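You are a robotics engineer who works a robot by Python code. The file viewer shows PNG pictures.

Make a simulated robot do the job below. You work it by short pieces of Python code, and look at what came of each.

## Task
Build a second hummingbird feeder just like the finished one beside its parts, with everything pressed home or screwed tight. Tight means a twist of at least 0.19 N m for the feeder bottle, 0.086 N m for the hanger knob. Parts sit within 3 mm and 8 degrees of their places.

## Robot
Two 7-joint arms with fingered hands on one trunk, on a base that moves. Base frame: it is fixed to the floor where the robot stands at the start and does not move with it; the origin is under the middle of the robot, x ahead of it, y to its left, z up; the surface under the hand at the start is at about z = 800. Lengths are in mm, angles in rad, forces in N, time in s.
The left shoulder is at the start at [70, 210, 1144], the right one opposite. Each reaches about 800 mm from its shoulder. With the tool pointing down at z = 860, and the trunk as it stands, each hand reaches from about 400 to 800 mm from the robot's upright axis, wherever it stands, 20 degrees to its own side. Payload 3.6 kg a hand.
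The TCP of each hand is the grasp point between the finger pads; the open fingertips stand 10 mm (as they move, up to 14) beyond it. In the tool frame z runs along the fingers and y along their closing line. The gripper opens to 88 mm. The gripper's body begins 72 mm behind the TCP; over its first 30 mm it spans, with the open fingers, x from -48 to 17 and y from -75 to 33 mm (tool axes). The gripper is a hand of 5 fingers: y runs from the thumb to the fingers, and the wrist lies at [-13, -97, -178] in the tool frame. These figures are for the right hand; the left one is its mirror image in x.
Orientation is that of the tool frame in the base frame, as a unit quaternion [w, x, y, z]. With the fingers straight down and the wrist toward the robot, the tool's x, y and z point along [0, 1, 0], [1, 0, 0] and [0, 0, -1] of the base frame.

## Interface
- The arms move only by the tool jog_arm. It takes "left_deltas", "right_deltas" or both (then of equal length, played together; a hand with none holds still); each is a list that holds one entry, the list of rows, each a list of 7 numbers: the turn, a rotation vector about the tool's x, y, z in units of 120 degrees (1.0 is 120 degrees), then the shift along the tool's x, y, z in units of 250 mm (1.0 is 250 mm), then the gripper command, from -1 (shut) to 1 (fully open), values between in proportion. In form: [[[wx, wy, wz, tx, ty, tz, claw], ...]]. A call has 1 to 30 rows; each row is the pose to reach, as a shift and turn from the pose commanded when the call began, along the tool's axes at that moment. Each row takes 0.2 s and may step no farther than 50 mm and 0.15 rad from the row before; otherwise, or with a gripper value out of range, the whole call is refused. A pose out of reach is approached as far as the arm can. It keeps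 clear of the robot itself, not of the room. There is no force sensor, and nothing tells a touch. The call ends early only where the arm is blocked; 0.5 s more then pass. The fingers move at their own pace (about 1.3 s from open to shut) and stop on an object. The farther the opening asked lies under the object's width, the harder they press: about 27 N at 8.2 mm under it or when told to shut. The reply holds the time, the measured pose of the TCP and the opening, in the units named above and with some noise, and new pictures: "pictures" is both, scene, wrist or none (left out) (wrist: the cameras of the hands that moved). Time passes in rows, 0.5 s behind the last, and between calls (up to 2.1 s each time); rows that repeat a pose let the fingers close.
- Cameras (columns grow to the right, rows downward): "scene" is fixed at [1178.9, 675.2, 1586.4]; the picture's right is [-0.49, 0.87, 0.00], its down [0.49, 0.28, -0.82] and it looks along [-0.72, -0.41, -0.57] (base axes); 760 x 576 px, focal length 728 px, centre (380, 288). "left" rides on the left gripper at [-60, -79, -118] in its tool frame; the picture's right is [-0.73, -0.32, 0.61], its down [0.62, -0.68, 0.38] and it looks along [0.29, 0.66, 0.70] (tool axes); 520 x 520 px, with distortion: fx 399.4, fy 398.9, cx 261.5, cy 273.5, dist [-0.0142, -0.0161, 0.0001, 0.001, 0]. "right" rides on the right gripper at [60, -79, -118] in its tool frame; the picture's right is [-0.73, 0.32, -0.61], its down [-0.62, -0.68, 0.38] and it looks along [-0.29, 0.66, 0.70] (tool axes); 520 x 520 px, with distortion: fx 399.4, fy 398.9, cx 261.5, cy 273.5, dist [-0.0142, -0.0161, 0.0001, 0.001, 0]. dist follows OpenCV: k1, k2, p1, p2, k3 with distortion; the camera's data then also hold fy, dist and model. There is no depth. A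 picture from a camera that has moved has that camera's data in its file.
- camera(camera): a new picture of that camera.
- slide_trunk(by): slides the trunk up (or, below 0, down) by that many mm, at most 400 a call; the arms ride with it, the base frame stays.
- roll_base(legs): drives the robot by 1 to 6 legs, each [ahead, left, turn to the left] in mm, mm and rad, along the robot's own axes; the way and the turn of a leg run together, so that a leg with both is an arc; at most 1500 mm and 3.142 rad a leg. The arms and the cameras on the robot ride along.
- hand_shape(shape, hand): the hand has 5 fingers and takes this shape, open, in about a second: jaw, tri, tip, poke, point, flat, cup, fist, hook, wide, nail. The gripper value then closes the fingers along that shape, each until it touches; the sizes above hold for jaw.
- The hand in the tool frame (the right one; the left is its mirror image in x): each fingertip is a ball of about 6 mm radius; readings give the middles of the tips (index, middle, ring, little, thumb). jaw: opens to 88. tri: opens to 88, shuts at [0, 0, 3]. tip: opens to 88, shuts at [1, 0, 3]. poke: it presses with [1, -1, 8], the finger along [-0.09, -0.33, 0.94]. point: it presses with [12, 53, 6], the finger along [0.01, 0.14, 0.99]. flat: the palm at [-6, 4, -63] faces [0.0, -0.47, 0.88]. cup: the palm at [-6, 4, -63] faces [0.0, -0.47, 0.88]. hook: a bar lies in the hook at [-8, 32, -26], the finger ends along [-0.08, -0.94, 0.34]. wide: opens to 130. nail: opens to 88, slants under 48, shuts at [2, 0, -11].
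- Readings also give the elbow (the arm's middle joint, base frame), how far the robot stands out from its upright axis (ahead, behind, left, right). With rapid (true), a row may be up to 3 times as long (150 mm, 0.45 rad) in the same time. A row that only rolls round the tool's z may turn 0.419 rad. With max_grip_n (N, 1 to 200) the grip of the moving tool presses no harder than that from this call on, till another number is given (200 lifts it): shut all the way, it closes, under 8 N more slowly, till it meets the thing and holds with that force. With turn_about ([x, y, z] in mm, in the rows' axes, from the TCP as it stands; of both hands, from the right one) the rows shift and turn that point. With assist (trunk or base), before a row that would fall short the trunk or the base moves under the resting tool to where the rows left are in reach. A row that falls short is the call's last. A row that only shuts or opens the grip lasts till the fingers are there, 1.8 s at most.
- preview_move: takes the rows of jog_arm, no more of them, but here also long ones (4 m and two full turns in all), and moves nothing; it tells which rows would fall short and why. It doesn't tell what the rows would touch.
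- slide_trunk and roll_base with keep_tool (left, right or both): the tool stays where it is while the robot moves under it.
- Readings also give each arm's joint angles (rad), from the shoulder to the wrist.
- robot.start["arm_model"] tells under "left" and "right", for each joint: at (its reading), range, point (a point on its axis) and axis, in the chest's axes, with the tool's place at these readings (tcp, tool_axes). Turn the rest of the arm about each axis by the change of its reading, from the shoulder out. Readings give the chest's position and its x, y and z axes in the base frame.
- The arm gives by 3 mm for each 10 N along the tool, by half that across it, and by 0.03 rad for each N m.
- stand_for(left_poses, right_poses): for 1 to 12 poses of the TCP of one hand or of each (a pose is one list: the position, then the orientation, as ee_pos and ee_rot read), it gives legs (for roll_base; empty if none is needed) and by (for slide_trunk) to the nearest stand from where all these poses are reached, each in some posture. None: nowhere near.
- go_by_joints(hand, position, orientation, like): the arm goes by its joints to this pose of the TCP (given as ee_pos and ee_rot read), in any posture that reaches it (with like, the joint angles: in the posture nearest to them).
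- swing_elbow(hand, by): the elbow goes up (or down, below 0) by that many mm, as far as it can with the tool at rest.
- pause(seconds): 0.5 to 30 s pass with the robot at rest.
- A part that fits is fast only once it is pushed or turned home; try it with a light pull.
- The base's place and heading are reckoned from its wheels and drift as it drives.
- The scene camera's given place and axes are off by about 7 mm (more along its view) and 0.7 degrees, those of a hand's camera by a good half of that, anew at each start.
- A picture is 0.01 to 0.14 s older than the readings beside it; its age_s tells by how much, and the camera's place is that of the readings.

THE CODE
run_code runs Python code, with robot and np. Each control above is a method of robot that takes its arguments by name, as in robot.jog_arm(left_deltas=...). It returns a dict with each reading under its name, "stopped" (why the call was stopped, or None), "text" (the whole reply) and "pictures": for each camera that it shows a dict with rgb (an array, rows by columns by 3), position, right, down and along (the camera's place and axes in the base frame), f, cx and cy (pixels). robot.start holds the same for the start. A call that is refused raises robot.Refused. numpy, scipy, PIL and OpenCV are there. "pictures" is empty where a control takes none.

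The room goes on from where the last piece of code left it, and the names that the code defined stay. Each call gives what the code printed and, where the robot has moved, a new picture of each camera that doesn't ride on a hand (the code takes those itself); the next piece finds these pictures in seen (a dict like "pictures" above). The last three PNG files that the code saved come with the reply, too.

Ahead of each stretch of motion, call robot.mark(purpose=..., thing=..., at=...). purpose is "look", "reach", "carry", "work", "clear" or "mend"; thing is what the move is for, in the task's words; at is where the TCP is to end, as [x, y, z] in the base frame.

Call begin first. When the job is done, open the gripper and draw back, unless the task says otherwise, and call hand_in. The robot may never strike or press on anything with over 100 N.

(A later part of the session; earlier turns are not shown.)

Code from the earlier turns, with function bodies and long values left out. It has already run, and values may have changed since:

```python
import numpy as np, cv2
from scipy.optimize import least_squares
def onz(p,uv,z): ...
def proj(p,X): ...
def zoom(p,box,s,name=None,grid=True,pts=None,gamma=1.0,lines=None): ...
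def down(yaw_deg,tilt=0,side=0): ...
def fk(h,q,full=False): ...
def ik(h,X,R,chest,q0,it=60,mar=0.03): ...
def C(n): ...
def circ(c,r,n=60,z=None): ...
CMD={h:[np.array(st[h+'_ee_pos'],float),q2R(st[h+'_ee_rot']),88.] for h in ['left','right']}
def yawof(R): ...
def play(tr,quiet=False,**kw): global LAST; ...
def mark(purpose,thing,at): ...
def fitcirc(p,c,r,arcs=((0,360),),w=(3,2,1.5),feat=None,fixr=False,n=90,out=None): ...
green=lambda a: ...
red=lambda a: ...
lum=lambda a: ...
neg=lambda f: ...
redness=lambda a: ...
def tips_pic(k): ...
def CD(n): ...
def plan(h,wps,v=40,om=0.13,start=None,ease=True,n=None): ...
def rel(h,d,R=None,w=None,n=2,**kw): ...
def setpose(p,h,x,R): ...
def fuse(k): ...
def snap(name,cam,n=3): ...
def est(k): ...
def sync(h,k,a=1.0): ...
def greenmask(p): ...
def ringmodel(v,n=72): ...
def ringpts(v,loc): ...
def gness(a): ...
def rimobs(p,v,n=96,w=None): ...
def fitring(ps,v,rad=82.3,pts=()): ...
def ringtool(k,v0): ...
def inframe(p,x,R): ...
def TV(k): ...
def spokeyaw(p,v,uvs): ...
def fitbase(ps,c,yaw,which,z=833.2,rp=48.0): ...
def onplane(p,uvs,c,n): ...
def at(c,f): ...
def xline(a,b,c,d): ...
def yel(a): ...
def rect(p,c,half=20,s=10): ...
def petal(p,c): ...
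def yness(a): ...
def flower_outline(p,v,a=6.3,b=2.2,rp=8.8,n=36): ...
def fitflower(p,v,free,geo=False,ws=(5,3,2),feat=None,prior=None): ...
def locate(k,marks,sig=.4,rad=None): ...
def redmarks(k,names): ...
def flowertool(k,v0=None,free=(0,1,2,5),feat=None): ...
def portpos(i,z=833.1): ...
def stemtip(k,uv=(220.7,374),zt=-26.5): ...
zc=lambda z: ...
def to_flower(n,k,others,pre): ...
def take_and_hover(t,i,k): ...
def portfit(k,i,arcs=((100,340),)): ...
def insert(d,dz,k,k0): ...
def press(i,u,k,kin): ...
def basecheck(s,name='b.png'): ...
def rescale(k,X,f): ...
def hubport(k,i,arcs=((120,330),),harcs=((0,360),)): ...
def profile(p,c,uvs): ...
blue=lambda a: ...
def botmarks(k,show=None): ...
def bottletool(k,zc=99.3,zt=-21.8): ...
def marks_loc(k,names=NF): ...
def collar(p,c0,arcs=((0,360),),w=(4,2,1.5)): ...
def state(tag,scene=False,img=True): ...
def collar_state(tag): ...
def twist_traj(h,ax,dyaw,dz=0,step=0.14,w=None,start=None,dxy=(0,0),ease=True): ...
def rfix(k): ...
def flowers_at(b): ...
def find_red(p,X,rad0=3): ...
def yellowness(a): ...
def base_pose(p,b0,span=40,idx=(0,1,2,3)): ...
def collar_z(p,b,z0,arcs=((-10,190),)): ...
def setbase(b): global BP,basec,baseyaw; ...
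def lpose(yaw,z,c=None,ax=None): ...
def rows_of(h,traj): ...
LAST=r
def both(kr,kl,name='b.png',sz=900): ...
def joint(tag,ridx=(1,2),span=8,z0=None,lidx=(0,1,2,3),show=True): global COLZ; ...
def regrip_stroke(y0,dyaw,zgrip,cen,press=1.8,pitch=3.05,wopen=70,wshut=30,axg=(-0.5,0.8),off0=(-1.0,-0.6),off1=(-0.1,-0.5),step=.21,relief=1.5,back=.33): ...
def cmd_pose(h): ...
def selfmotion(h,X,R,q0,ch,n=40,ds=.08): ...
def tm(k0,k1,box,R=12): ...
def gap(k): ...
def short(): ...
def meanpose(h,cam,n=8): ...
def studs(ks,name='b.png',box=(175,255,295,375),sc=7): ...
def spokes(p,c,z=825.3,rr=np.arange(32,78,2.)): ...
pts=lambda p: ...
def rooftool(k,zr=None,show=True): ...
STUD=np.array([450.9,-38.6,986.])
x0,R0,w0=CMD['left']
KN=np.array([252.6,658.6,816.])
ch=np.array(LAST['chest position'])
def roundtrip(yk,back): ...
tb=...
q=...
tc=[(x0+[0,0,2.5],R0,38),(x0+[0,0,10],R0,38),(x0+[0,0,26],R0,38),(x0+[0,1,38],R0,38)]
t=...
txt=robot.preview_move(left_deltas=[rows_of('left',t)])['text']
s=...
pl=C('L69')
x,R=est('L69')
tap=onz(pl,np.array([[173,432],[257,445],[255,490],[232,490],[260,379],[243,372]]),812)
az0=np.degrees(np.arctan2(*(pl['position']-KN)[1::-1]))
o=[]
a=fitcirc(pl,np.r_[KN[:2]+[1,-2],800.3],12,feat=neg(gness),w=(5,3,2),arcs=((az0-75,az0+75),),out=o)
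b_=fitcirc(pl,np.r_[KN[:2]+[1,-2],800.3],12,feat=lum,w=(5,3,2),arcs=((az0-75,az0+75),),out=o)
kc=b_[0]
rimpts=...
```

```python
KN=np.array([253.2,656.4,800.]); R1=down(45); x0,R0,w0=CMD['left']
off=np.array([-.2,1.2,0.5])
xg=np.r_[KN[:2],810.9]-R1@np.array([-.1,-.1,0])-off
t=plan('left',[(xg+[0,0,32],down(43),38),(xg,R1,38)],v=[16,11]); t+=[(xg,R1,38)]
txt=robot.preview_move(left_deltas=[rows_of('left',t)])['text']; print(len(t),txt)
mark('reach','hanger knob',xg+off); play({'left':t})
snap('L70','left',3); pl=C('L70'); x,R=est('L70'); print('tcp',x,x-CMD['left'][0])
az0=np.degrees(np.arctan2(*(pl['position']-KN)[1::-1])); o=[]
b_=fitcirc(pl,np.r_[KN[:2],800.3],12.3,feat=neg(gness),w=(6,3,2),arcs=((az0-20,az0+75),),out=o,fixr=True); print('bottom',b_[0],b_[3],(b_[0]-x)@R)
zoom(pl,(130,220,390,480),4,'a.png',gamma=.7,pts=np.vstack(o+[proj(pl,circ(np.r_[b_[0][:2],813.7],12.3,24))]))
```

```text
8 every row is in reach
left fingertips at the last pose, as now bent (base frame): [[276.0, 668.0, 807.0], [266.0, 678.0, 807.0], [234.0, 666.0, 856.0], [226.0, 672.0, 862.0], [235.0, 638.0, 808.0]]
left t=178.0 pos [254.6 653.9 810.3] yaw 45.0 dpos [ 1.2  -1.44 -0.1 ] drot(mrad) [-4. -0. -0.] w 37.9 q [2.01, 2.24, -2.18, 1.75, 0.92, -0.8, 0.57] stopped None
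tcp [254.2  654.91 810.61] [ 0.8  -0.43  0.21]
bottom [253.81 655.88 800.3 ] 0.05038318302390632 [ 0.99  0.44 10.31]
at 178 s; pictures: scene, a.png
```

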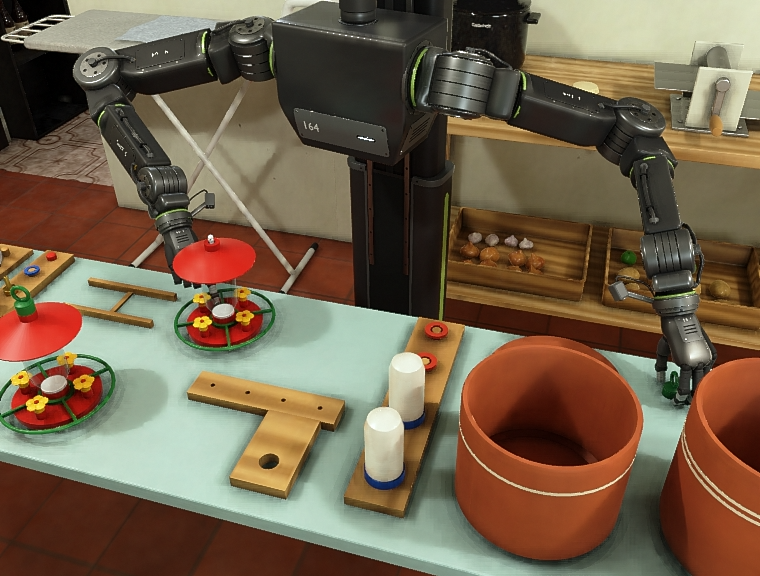

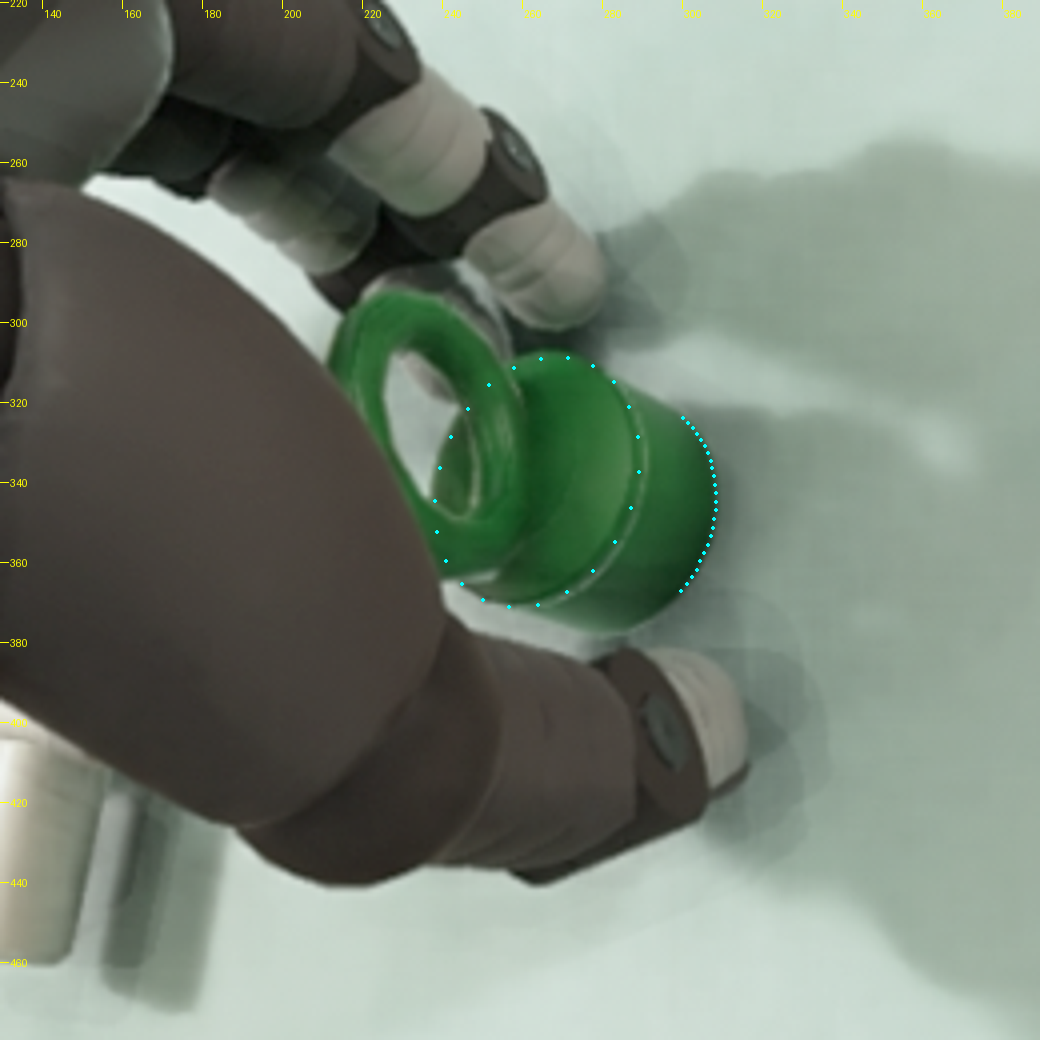

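```python
x0,R0,w0=CMD['left']
mark('reach','hanger knob',x0); play({'left':[(x0,R0,6)]},max_grip_n=9)
print(LAST['left_fingertips'])
snap('L71','left',4)
KT=np.array([0,0,10.3])   # bottom centre in the tool frame (y,x,z)
def knobtool(k,show=None):
    p=TV(k); az0=np.degrees(np.arctan2(p['position'][1],p['position'][0])); o=[]
    b=fitcirc(p,[KT[0],KT[1],-KT[2]],12.3,feat=neg(gness),w=(5,3,2),arcs=((az0-2,az0+80),),out=o,fixr=True)
    t=fitcirc(p,[KT[0],KT[1],13.5-KT[2]],12.3,feat=neg(gness),w=(4,2,2),arcs=((az0+85,az0+135),),out=o,fixr=True)
    print(k,'bottom',b[0],round(b[3],2),'top',t[0],round(t[3],2))
    if show: zoom(p,(200,270,340,410),7,show,gamma=.7,pts=np.vstack(o+[proj(p,circ(b[0]+[0,0,13.5],12.3,24))]))
    return b[0]
knobtool('L71','a.png'); x,R=est('L71'); print(x)
```

```text
left t=179.5 pos [254.2 654.1 810.1] yaw 44.8 dpos [ 0.8  -1.24 -0.3 ] drot(mrad) [-4. -0. -3.] w 18.1 q [2.01, 2.24, -2.18, 1.75, 0.92, -0.79, 0.57] stopped None
[[-7.2, 12.5, 3.1], [7.6, 14.9, 3.1], [21.5, -6.0, -51.0], [29.8, -6.1, -55.7], [-1.1, -16.3, 1.3]]
L71 bottom [ -0.31   1.53 -10.3 ] 0.03 top [0.34 1.53 3.2 ] 0.09
[253.82 655.08 810.43]
at 179 s; pictures: scene, a.png
```

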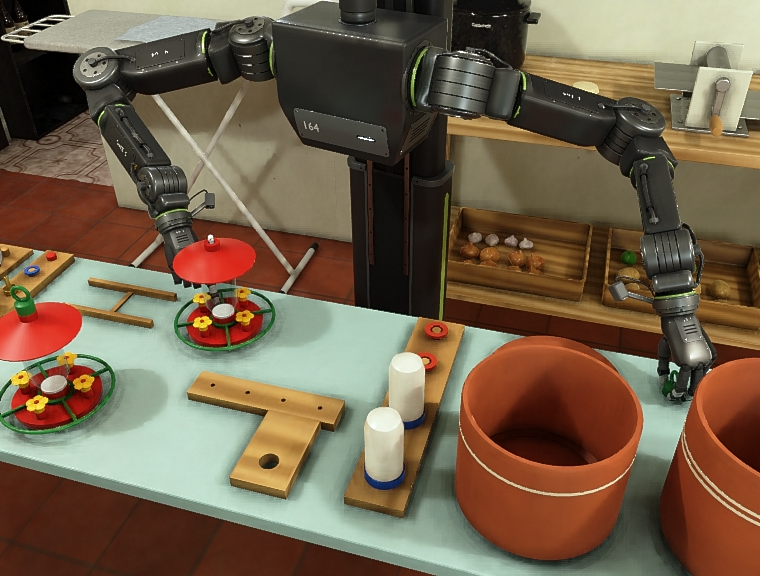

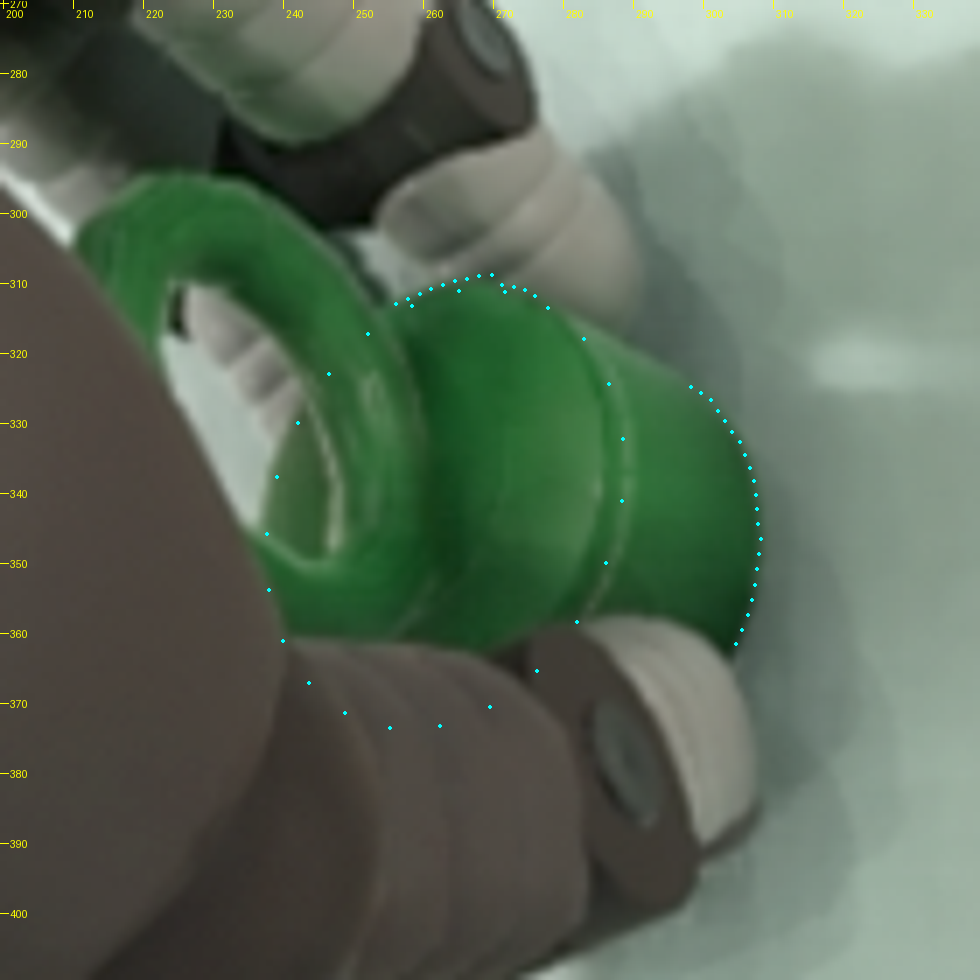

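```python
KT=np.array([-.2,1.5,10.3]); x0,R0,w0=CMD['left']; R1=down(45)
xs=np.r_[STUD[:2],1019.5]-R1@np.array([KT[1],KT[0],0])-np.array([-.5,-1.3,.3])
t=plan('left',[(x0+[0,-1,26],None,None),(np.array([262,632,925.]),down(36),None),(np.array([375,400,1015.]),down(4),None),(np.array([440,120,1036.]),down(10),None),(xs+[-2,20,7],down(40),None),(xs,R1,None)],v=[18,40,47,47,42,16])
txt=robot.preview_move(left_deltas=[rows_of('left',t)])['text']; print(len(t),txt)
if txt.startswith('every row') and len(t)<=30:
    mark('carry','hanger knob',xs); play({'left':t}); print([l for l in LAST['text'].split('\n') if 'reach' in l or 'elbow' in l or 'chest p' in l])
    snap('L72','left',4); s=snap('S72','scene',4); snap('R72','right',2); both('R72','L72')
    knobtool('L72','a.png')
```

```text
26 every row is in reach
left fingertips at the last pose, as now bent (base frame): [[467.0, -34.0, 1016.0], [458.0, -23.0, 1016.0], [433.0, -28.0, 1070.0], [426.0, -22.0, 1075.0], [442.0, -50.0, 1017.0]]
left t=186.2 pos [ 450.6  -40.6 1019. ] yaw 44.7 dpos [-2.   -2.38 -0.2 ] drot(mrad) [ 2. -1. -5.] w 17.6 q [2.32, -0.12, -2.12, 1.72, 1.83, -1.41, 2.36] stopped None
['left_elbow: [303.4, 150.2, 1340.8]', 'right_elbow: [213.5, -477.4, 1087.3]', 'chest position: [2.5, -1.2, 1146.0]']
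L72 bottom [  0.12   1.5  -10.3 ] 0.03 top [1.05 2.33 3.2 ] 0.11
at 186 s; pictures: scene, b.png, a.png
```

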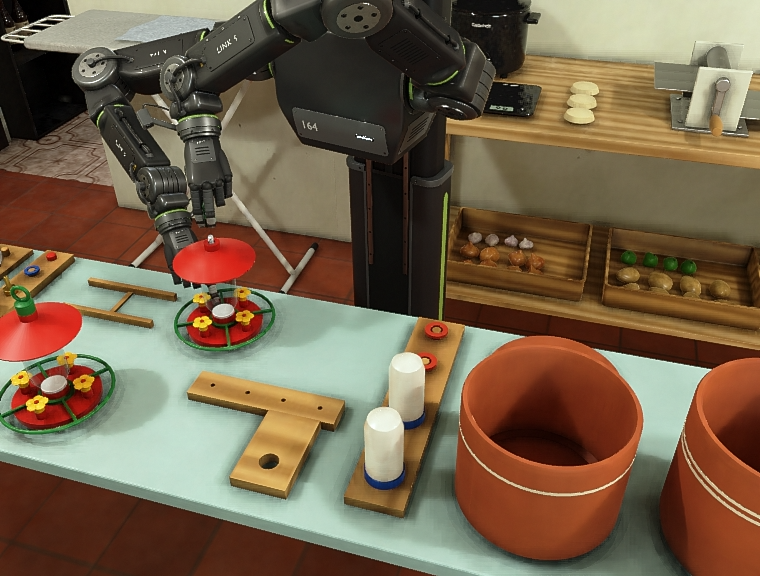

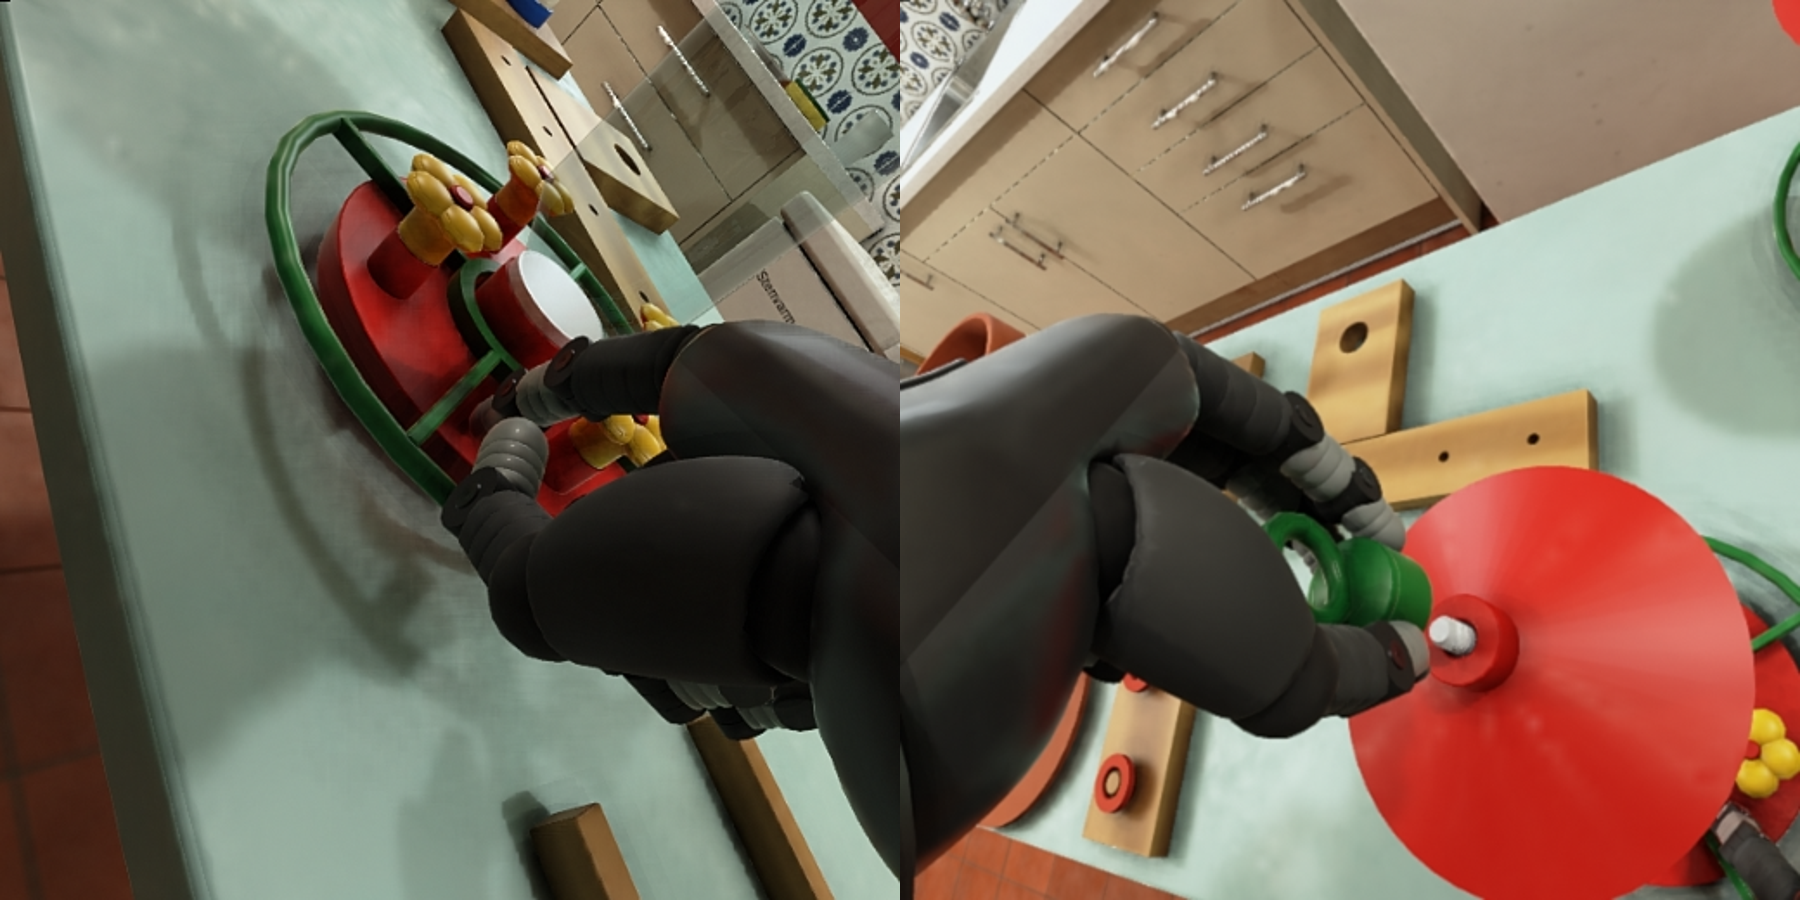

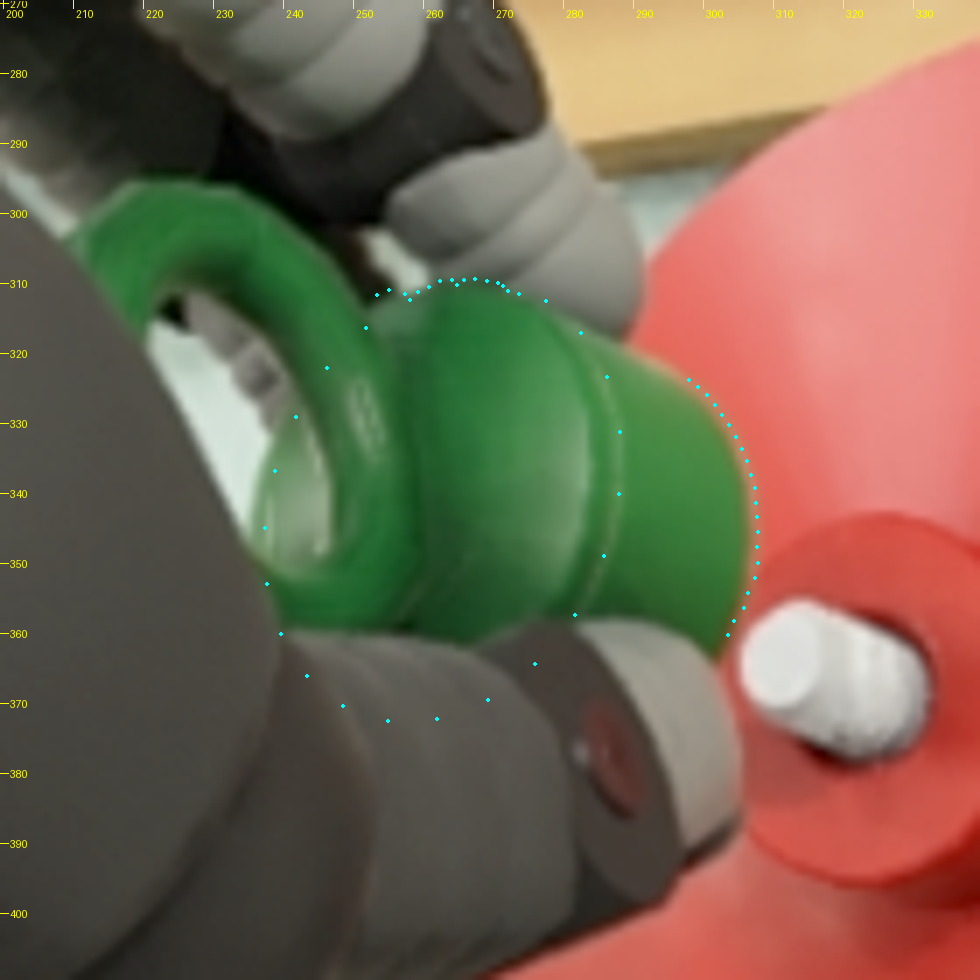

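```python
def studtool(k,show=None):
    x,R=est(k); p=TV(k); g=(STUD-x)@R; o=[]
    gr=(np.r_[STUD[:2],941.2]-x)@R
    a=fitcirc(p,[gr[1],gr[0],-gr[2]],65,feat=neg(redness),w=(8,4,2),out=o); cam=np.array(p['position']); rim=cam+(a[0]-cam)*65.05/a[1]
    st=fitcirc(p,[g[1],g[0],-g[2]],3.05,feat=neg(lum),w=(5,3,1.5),out=o,arcs=((-20,130),),fixr=True)
    print(k,'tcp',x,'rim(y,x,up)',a[0],round(a[1],2),round(a[3],2),'stud',st[0],round(st[3],2),'world',x+R@np.array([st[0][1],st[0][0],-st[0][2]]),'rim world',x+R@np.array([a[0][1],a[0][0],-a[0][2]]))
    if show: zoom(p,(260,320,360,420),10,show,gamma=1.2,pts=np.vstack(o+[proj(p,circ(st[0],3.05,16))]))
    return st[0],a[0]
studtool('L68'); st,rim=studtool('L72','a.png')
print(tm('L71','L72',(262,312,290,356),5),tm('L71','L72',(228,300,258,356),5))
p=TV('L72'); print('px/mm x',proj(p,np.array([0,2.5,0.]))-proj(p,np.array([0,1.5,0.])),'y',proj(p,np.array([1,1.5,0.]))-proj(p,np.array([0,1.5,0.])))
az0=np.degrees(np.arctan2(p['position'][1],p['position'][0]))
for k,f in (('L71',lum),('L72',red),('L72',neg(green))):
    b=fitcirc(TV(k),[0,1.5,-10.3],12.3,feat=f,w=(4,2,2),arcs=((az0+25,az0+85),),fixr=True); print(k,b[0],b[3])
print(onz(p,np.array([[310.8,364.2]]),st[2]))
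```

```text
L68 tcp [ 451.62  -36.4  1008.7 ] rim(y,x,up) [  2.18  -0.06 -67.5 ] 64.94 0.15 stud [  1.94  -0.48 -22.7 ] 0.06 world [451.26 -38.36 986.  ] rim world [451.59 -38.55 941.2 ]
L72 tcp [ 451.47  -39.89 1018.87] rim(y,x,up) [ -0.19   2.12 -77.67] 64.63 0.08 stud [ -0.76   1.75 -32.87] 0.04 world [449.71 -39.15 986.  ] rim world [449.88 -38.43 941.2 ]
(array([-1.5 , -0.25]), np.float32(0.92881006)) (array([-0.75,  0.5 ]), np.float32(0.8642964))
px/mm x [-1.87  1.47] y [-0.85 -2.03]
L71 [ -0.31   1.39 -10.3 ] 0.0322263801792797
L72 [  0.13   1.78 -10.3 ] 0.013904091887095404
L72 [  0.15   1.77 -10.3 ] 0.015417651472615646
[[ -0.92   1.97 -32.87]]
at 186 s; pictures: a.png
```

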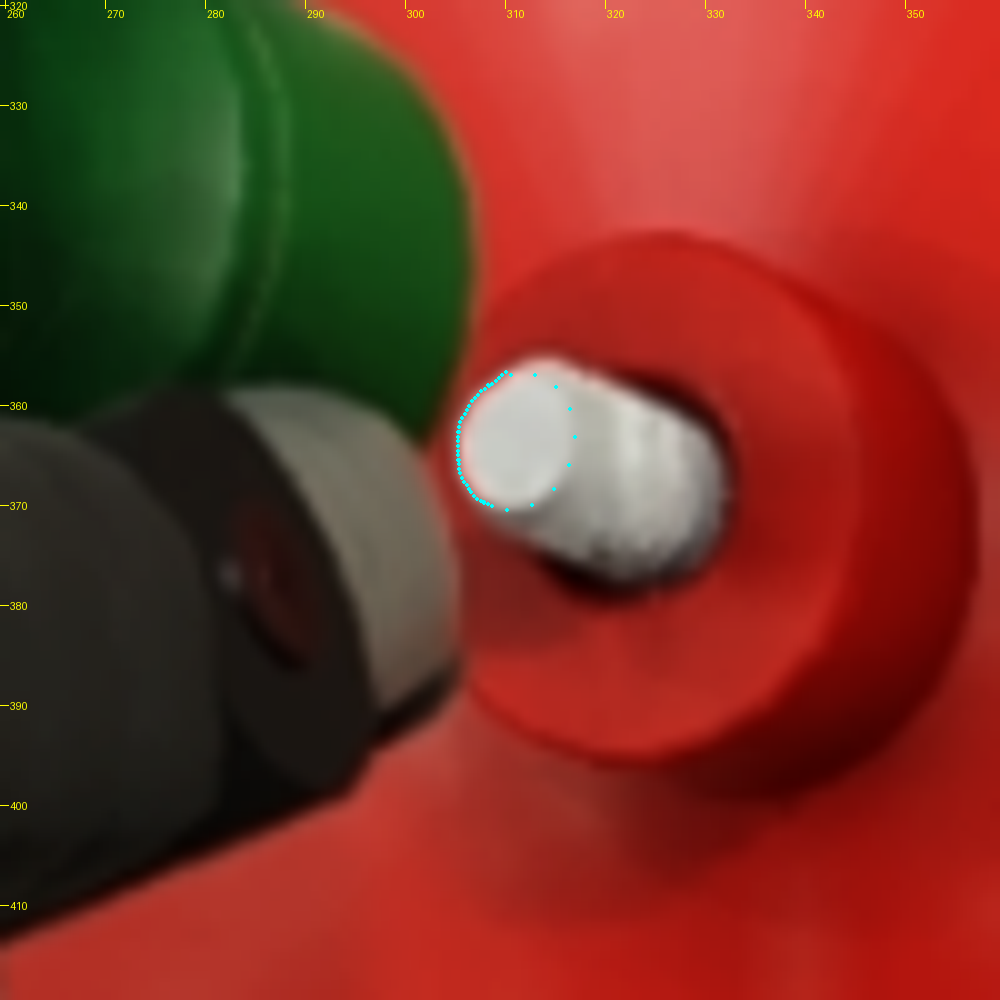

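```python
ST72,RIM72=st.copy(),rim.copy(); KT=np.array([.14,1.78,10.3])
x0,R0,w0=CMD['left']
t=[(x0+[-.8*f,-.4*f,-z],R0,w0) for f,z in ((.6,6),(1,13),(1,18),(1,20))]
mark('carry','hanger knob',t[-1][0]); play({'left':t})
snap('L73','left',4); snap('R73','right',2)
def roofrel(k,show=None):
    """roof's rim in the tool frame, range from its known radius"""
    x,R=est(k); p=TV(k); o=[]; gr=(np.r_[STUD[:2],941.2]-x)@R
    a=fitcirc(p,[gr[1],gr[0],-gr[2]],65,feat=neg(redness),w=(8,4,2),out=o); cam=np.array(p['position']); rim=cam+(a[0]-cam)*64.85/a[1]
    print(k,'tcp',x,'give',x-CMD['left'][0],'rim at known z',a[0],round(a[1],2),'rim by size',rim,round(a[3],2))
    return a[0],rim
roofrel('L72'); roofrel('L73')
print(tm('L72','L73',(262,312,290,356),5),tm('L72','L73',(228,300,258,356),5))
studs(['L72','L73'],box=(240,290,360,410))
```

```text
left t=187.5 pos [ 450.6  -39.8 1000.4] yaw 44.7 dpos [-1.2  -1.18  1.2 ] drot(mrad) [ 2. -1. -5.] w 17.6 q [2.27, -0.13, -2.13, 1.73, 1.79, -1.4, 2.4] stopped None
L72 tcp [ 451.47  -39.89 1018.87] give [-0.33 -1.27 19.67] rim at known z [ -0.19   2.12 -77.67] 64.63 rim by size [  0.09   2.33 -78.33] 0.08
L73 tcp [ 450.56  -38.76 1000.48] give [-1.24 -0.14  1.28] rim at known z [ -0.56   1.56 -59.28] 64.86 rim by size [ -0.58   1.54 -59.25] 0.06
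(array([0., 0.]), np.float32(0.99644846)) (array([-0.25, -0.25]), np.float32(0.9906244))
at 188 s; pictures: scene, b.png
```

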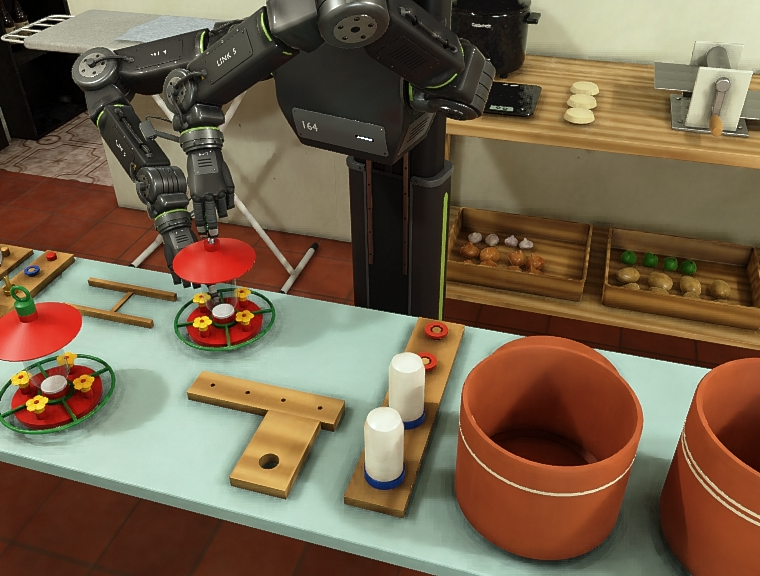

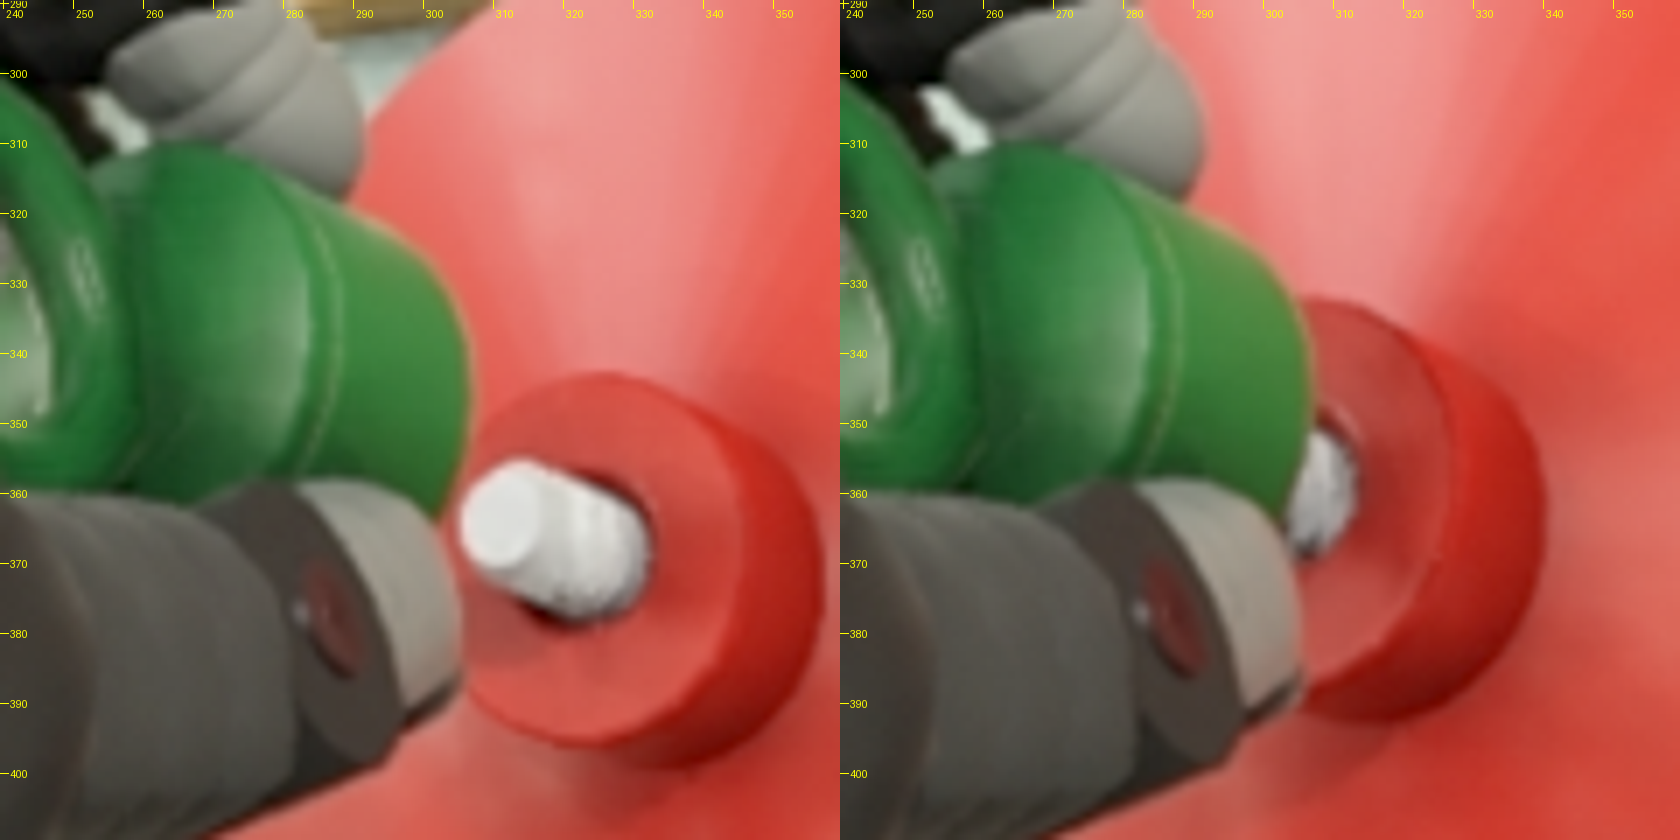

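```python
x0,R0,w0=CMD['left']
t=[(x0+[-.4,-.8,-z],R0,w0) for z in (1.5,4.5,7.5)]
mark('carry','hanger knob',t[-1][0]); play({'left':t})
snap('L74','left',4); snap('R74','right',2)
roofrel('L74')
print(tm('L73','L74',(262,312,290,356),5),tm('L73','L74',(228,300,258,356),5))
print('base',tm('R73','R74',(228,88,290,150)),'static',tm('R73','R74',(300,60,345,85)))
studs(['L73','L74'],box=(220,280,350,410))
```

```text
left t=188.6 pos [451.5 -37.7 991.6] yaw 44.7 dpos [ 0.1   1.72 -0.1 ] drot(mrad) [ 2. -1. -5.] w 17.6 q [2.26, -0.13, -2.13, 1.74, 1.78, -1.4, 2.41] stopped None
L74 tcp [450.98 -38.44 992.17] give [-0.42  0.98  0.47] rim at known z [  0.32   1.58 -50.97] 64.74 rim by size [  0.47   1.68 -51.27] 0.06
(array([ 0.5 , -0.25]), np.float32(0.9880926)) (array([0.25, 0.  ]), np.float32(0.98517996))
base (array([0.  , 0.25]), np.float32(0.99421245)) static (array([0.  , 0.25]), np.float32(0.99410033))
at 189 s; pictures: scene, b.png
```

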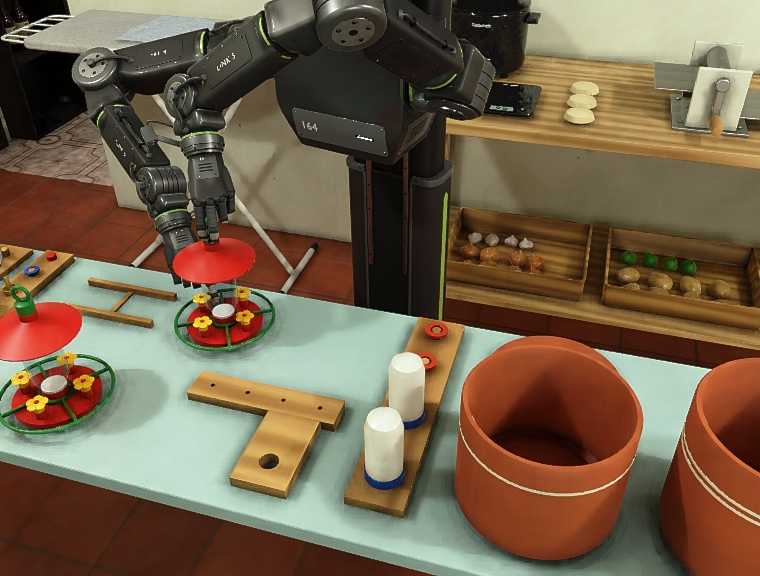

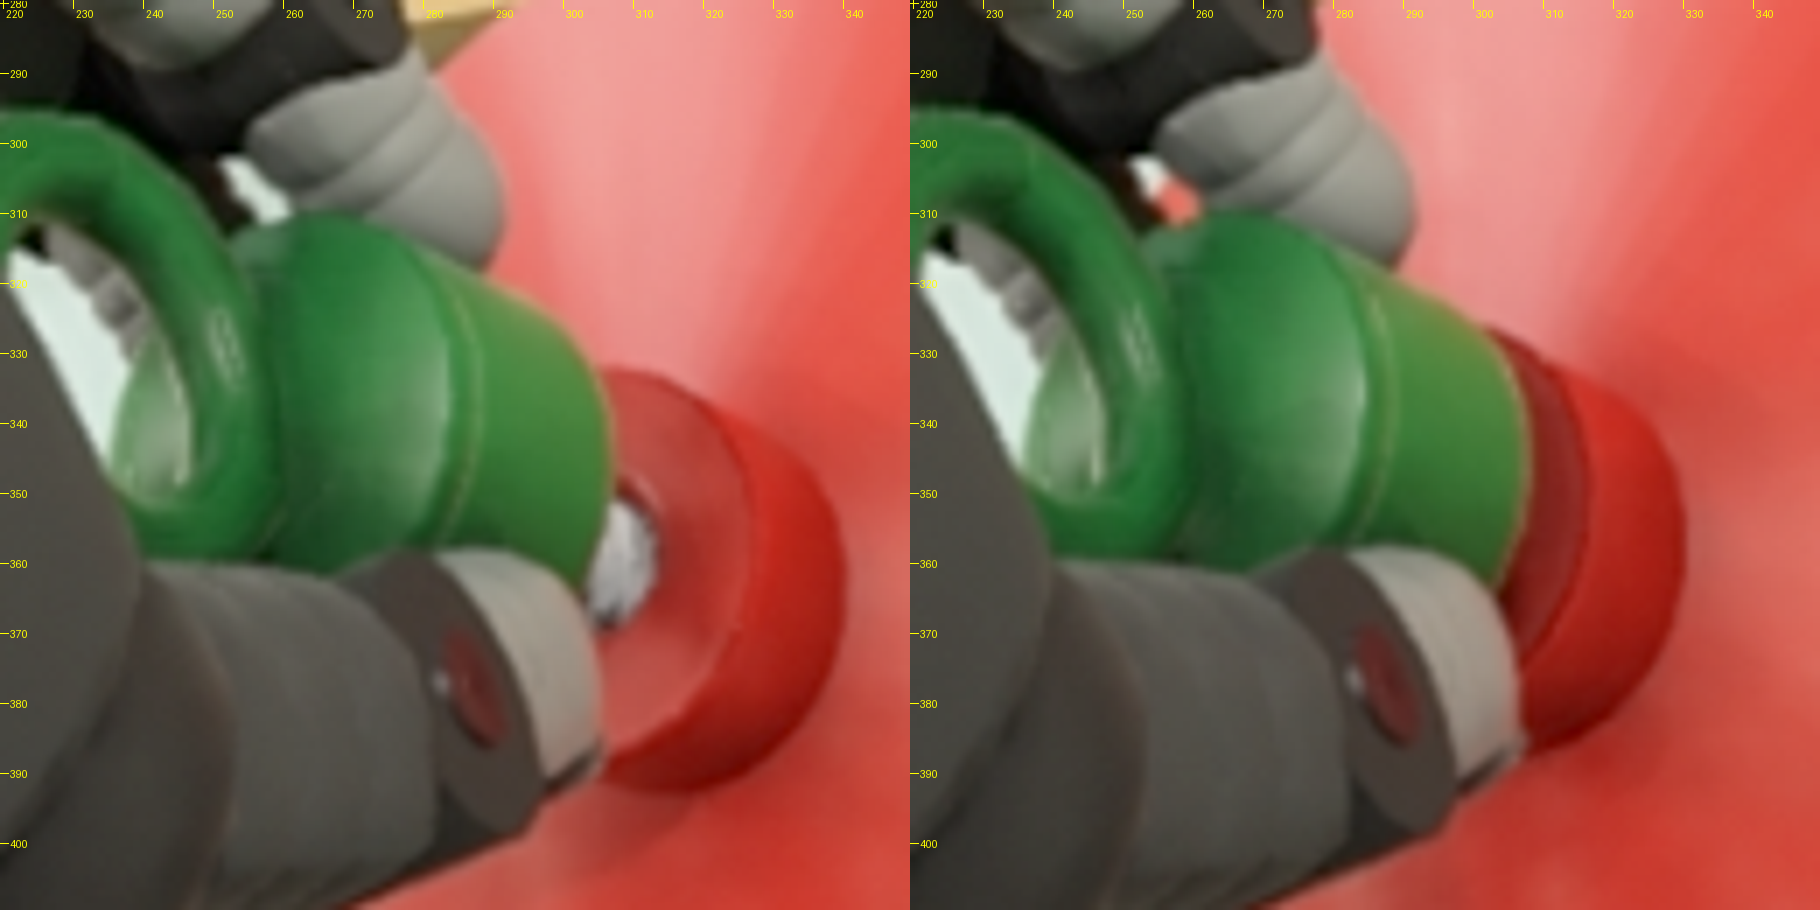

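```python
x0,R0,w0=CMD['left']
t=[(x0+[0,0.2,-z],R0,w0) for z in (2,4)]
mark('carry','hanger knob',t[-1][0]); play({'left':t},max_grip_n=12)
snap('L75','left',4); snap('R75','right',2)
roofrel('L75')
print(tm('L74','L75',(262,312,290,356),5),tm('L74','L75',(228,300,258,356),5))
print('base',tm('R73','R75',(228,88,290,150)),'static',tm('R73','R75',(300,60,345,85)))
studs(['L74','L75'],box=(220,280,350,410))
```

```text
left t=189.2 pos [451.9 -40.1 991. ] yaw 44.7 dpos [ 0.5  -0.88  3.3 ] drot(mrad) [ 1. -3. -5.] w 17.0 q [2.24, -0.13, -2.13, 1.73, 1.76, -1.41, 2.42] stopped None
L75 tcp [451.53 -38.97 990.87] give [0.13 0.25 3.17] rim at known z [ -0.24   2.67 -49.67] 64.93 rim by size [ -0.34   2.6  -49.47] 0.09
(array([-0.75,  1.25]), np.float32(0.98157126)) (array([-0.5 ,  1.25]), np.float32(0.9042588))
base (array([-0.5 , -0.25]), np.float32(0.9772411)) static (array([ 0.  , -0.25]), np.float32(0.9903213))
at 189 s; pictures: scene, b.png
```

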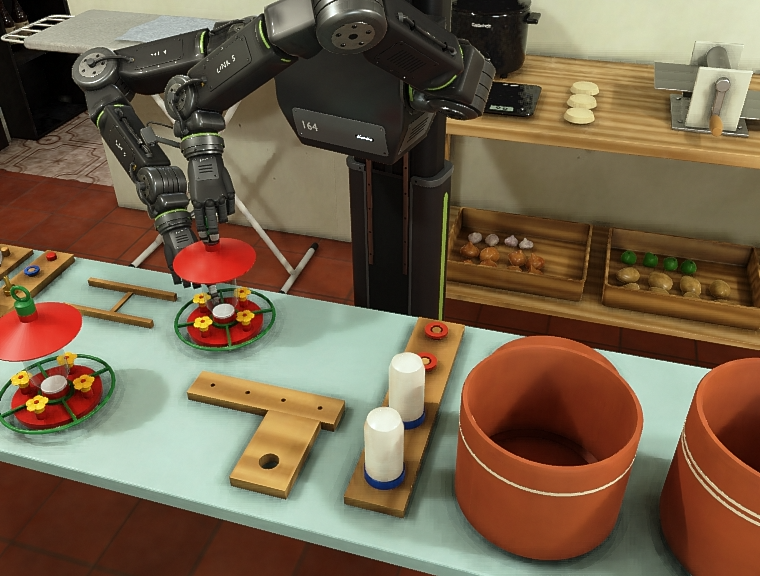

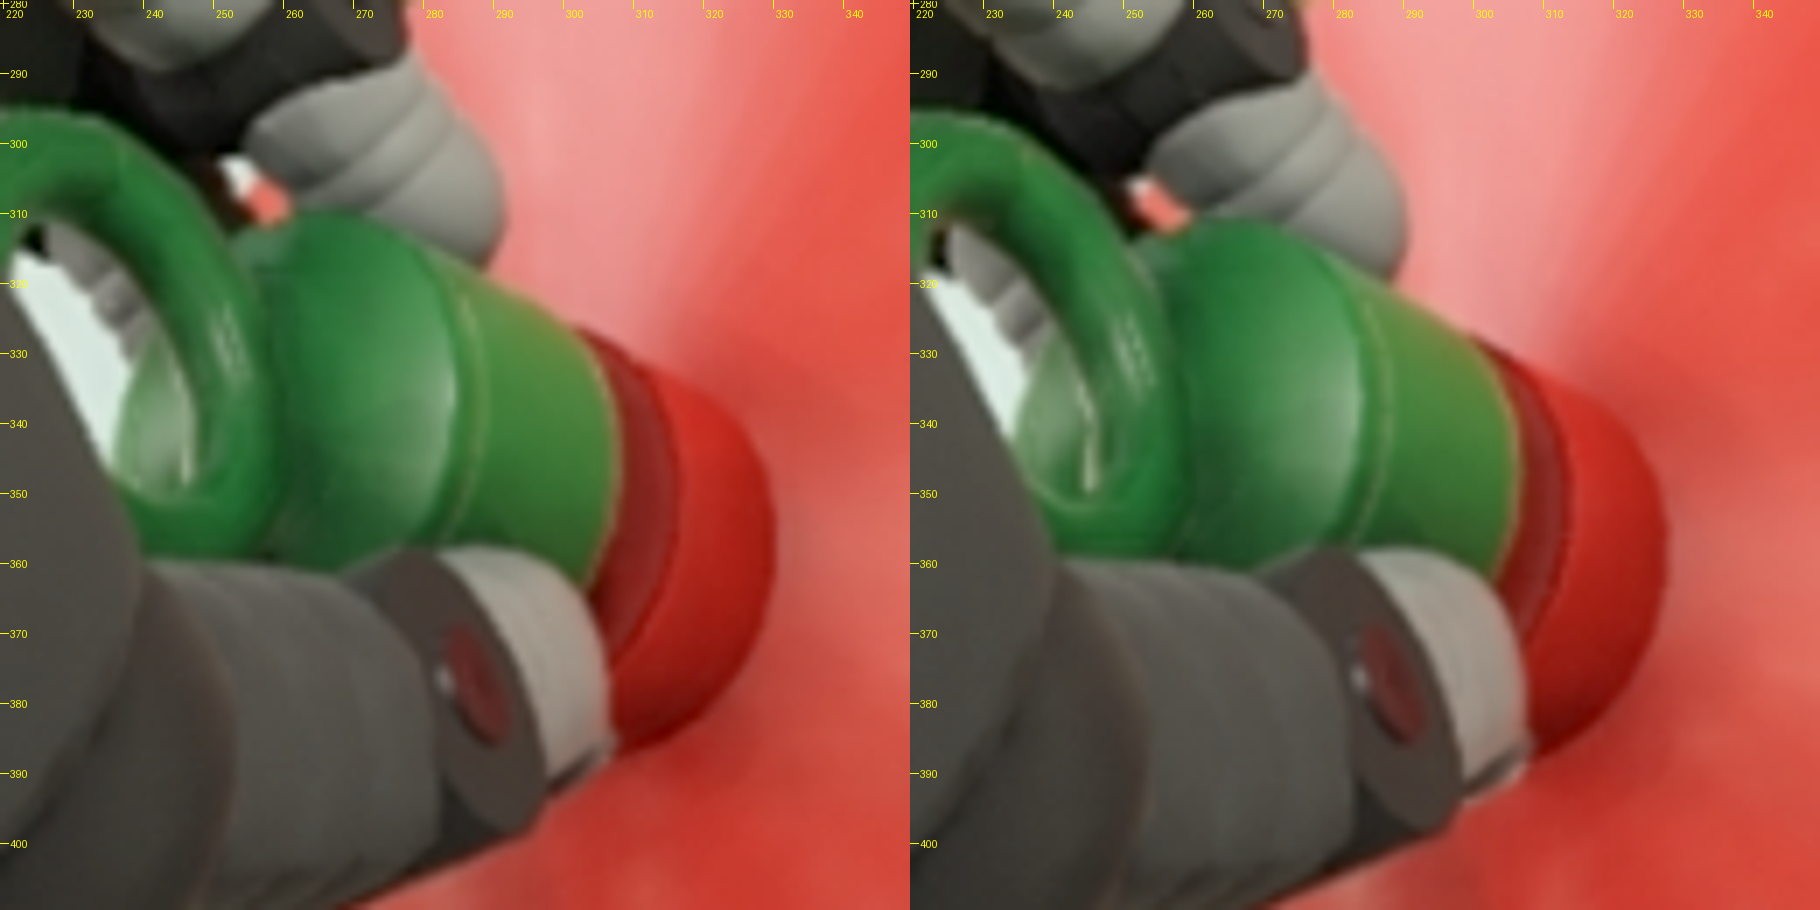

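```python
x0,R0,w0=CMD['left']
t=twist_traj('left',(2.2,-.15),-185,-0.6,step=.2,dxy=(1.4,.2))
txt=robot.preview_move(left_deltas=[rows_of('left',t)])['text']; print(len(t),txt.split('\n')[0])
if txt.startswith('every row'):
    mark('work','hanger knob',t[-1][0]); play({'left':t}); print([l for l in LAST['text'].split('\n') if 'reach' in l or 'elbow' in l])
    snap('L76','left',4); snap('R76','right',2); s=snap('S76','scene',4)
    roofrel('L76')
    print(tm('L75','L76',(262,312,290,356),7),tm('L75','L76',(228,300,258,356),7))
    print('base',tm('R73','R76',(228,88,290,150)),'static',tm('R73','R76',(300,60,345,85)))
    studs(['L75','L76'],box=(210,280,340,410))
```

```text
18 every row is in reach
left t=193.3 pos [449.  -35.7 989.7] yaw -139.9 dpos [-0.61  0.28  2.6 ] drot(mrad) [-4.  2.  2.] w 16.9 q [1.73, 0.27, -1.73, 1.38, 2.39, -1.36, -1.44] stopped None
['left_elbow: [371.0, 261.1, 1189.0]', 'right_elbow: [214.2, -472.6, 1087.6]']
L76 tcp [449.39 -36.34 989.8 ] give [-0.22 -0.36  2.7 ] rim at known z [  0.49   3.51 -48.61] 65.1 rim by size [  0.17   3.26 -47.95] 0.08
(array([2.  , 2.25]), np.float32(0.7566415)) (array([-2. , -2.5]), np.float32(0.84006095))
base (array([-0.25, -0.25]), np.float32(0.9845743)) static (array([ 0. , -0.5]), np.float32(0.9927396))
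at 193 s; pictures: scene, b.png
```

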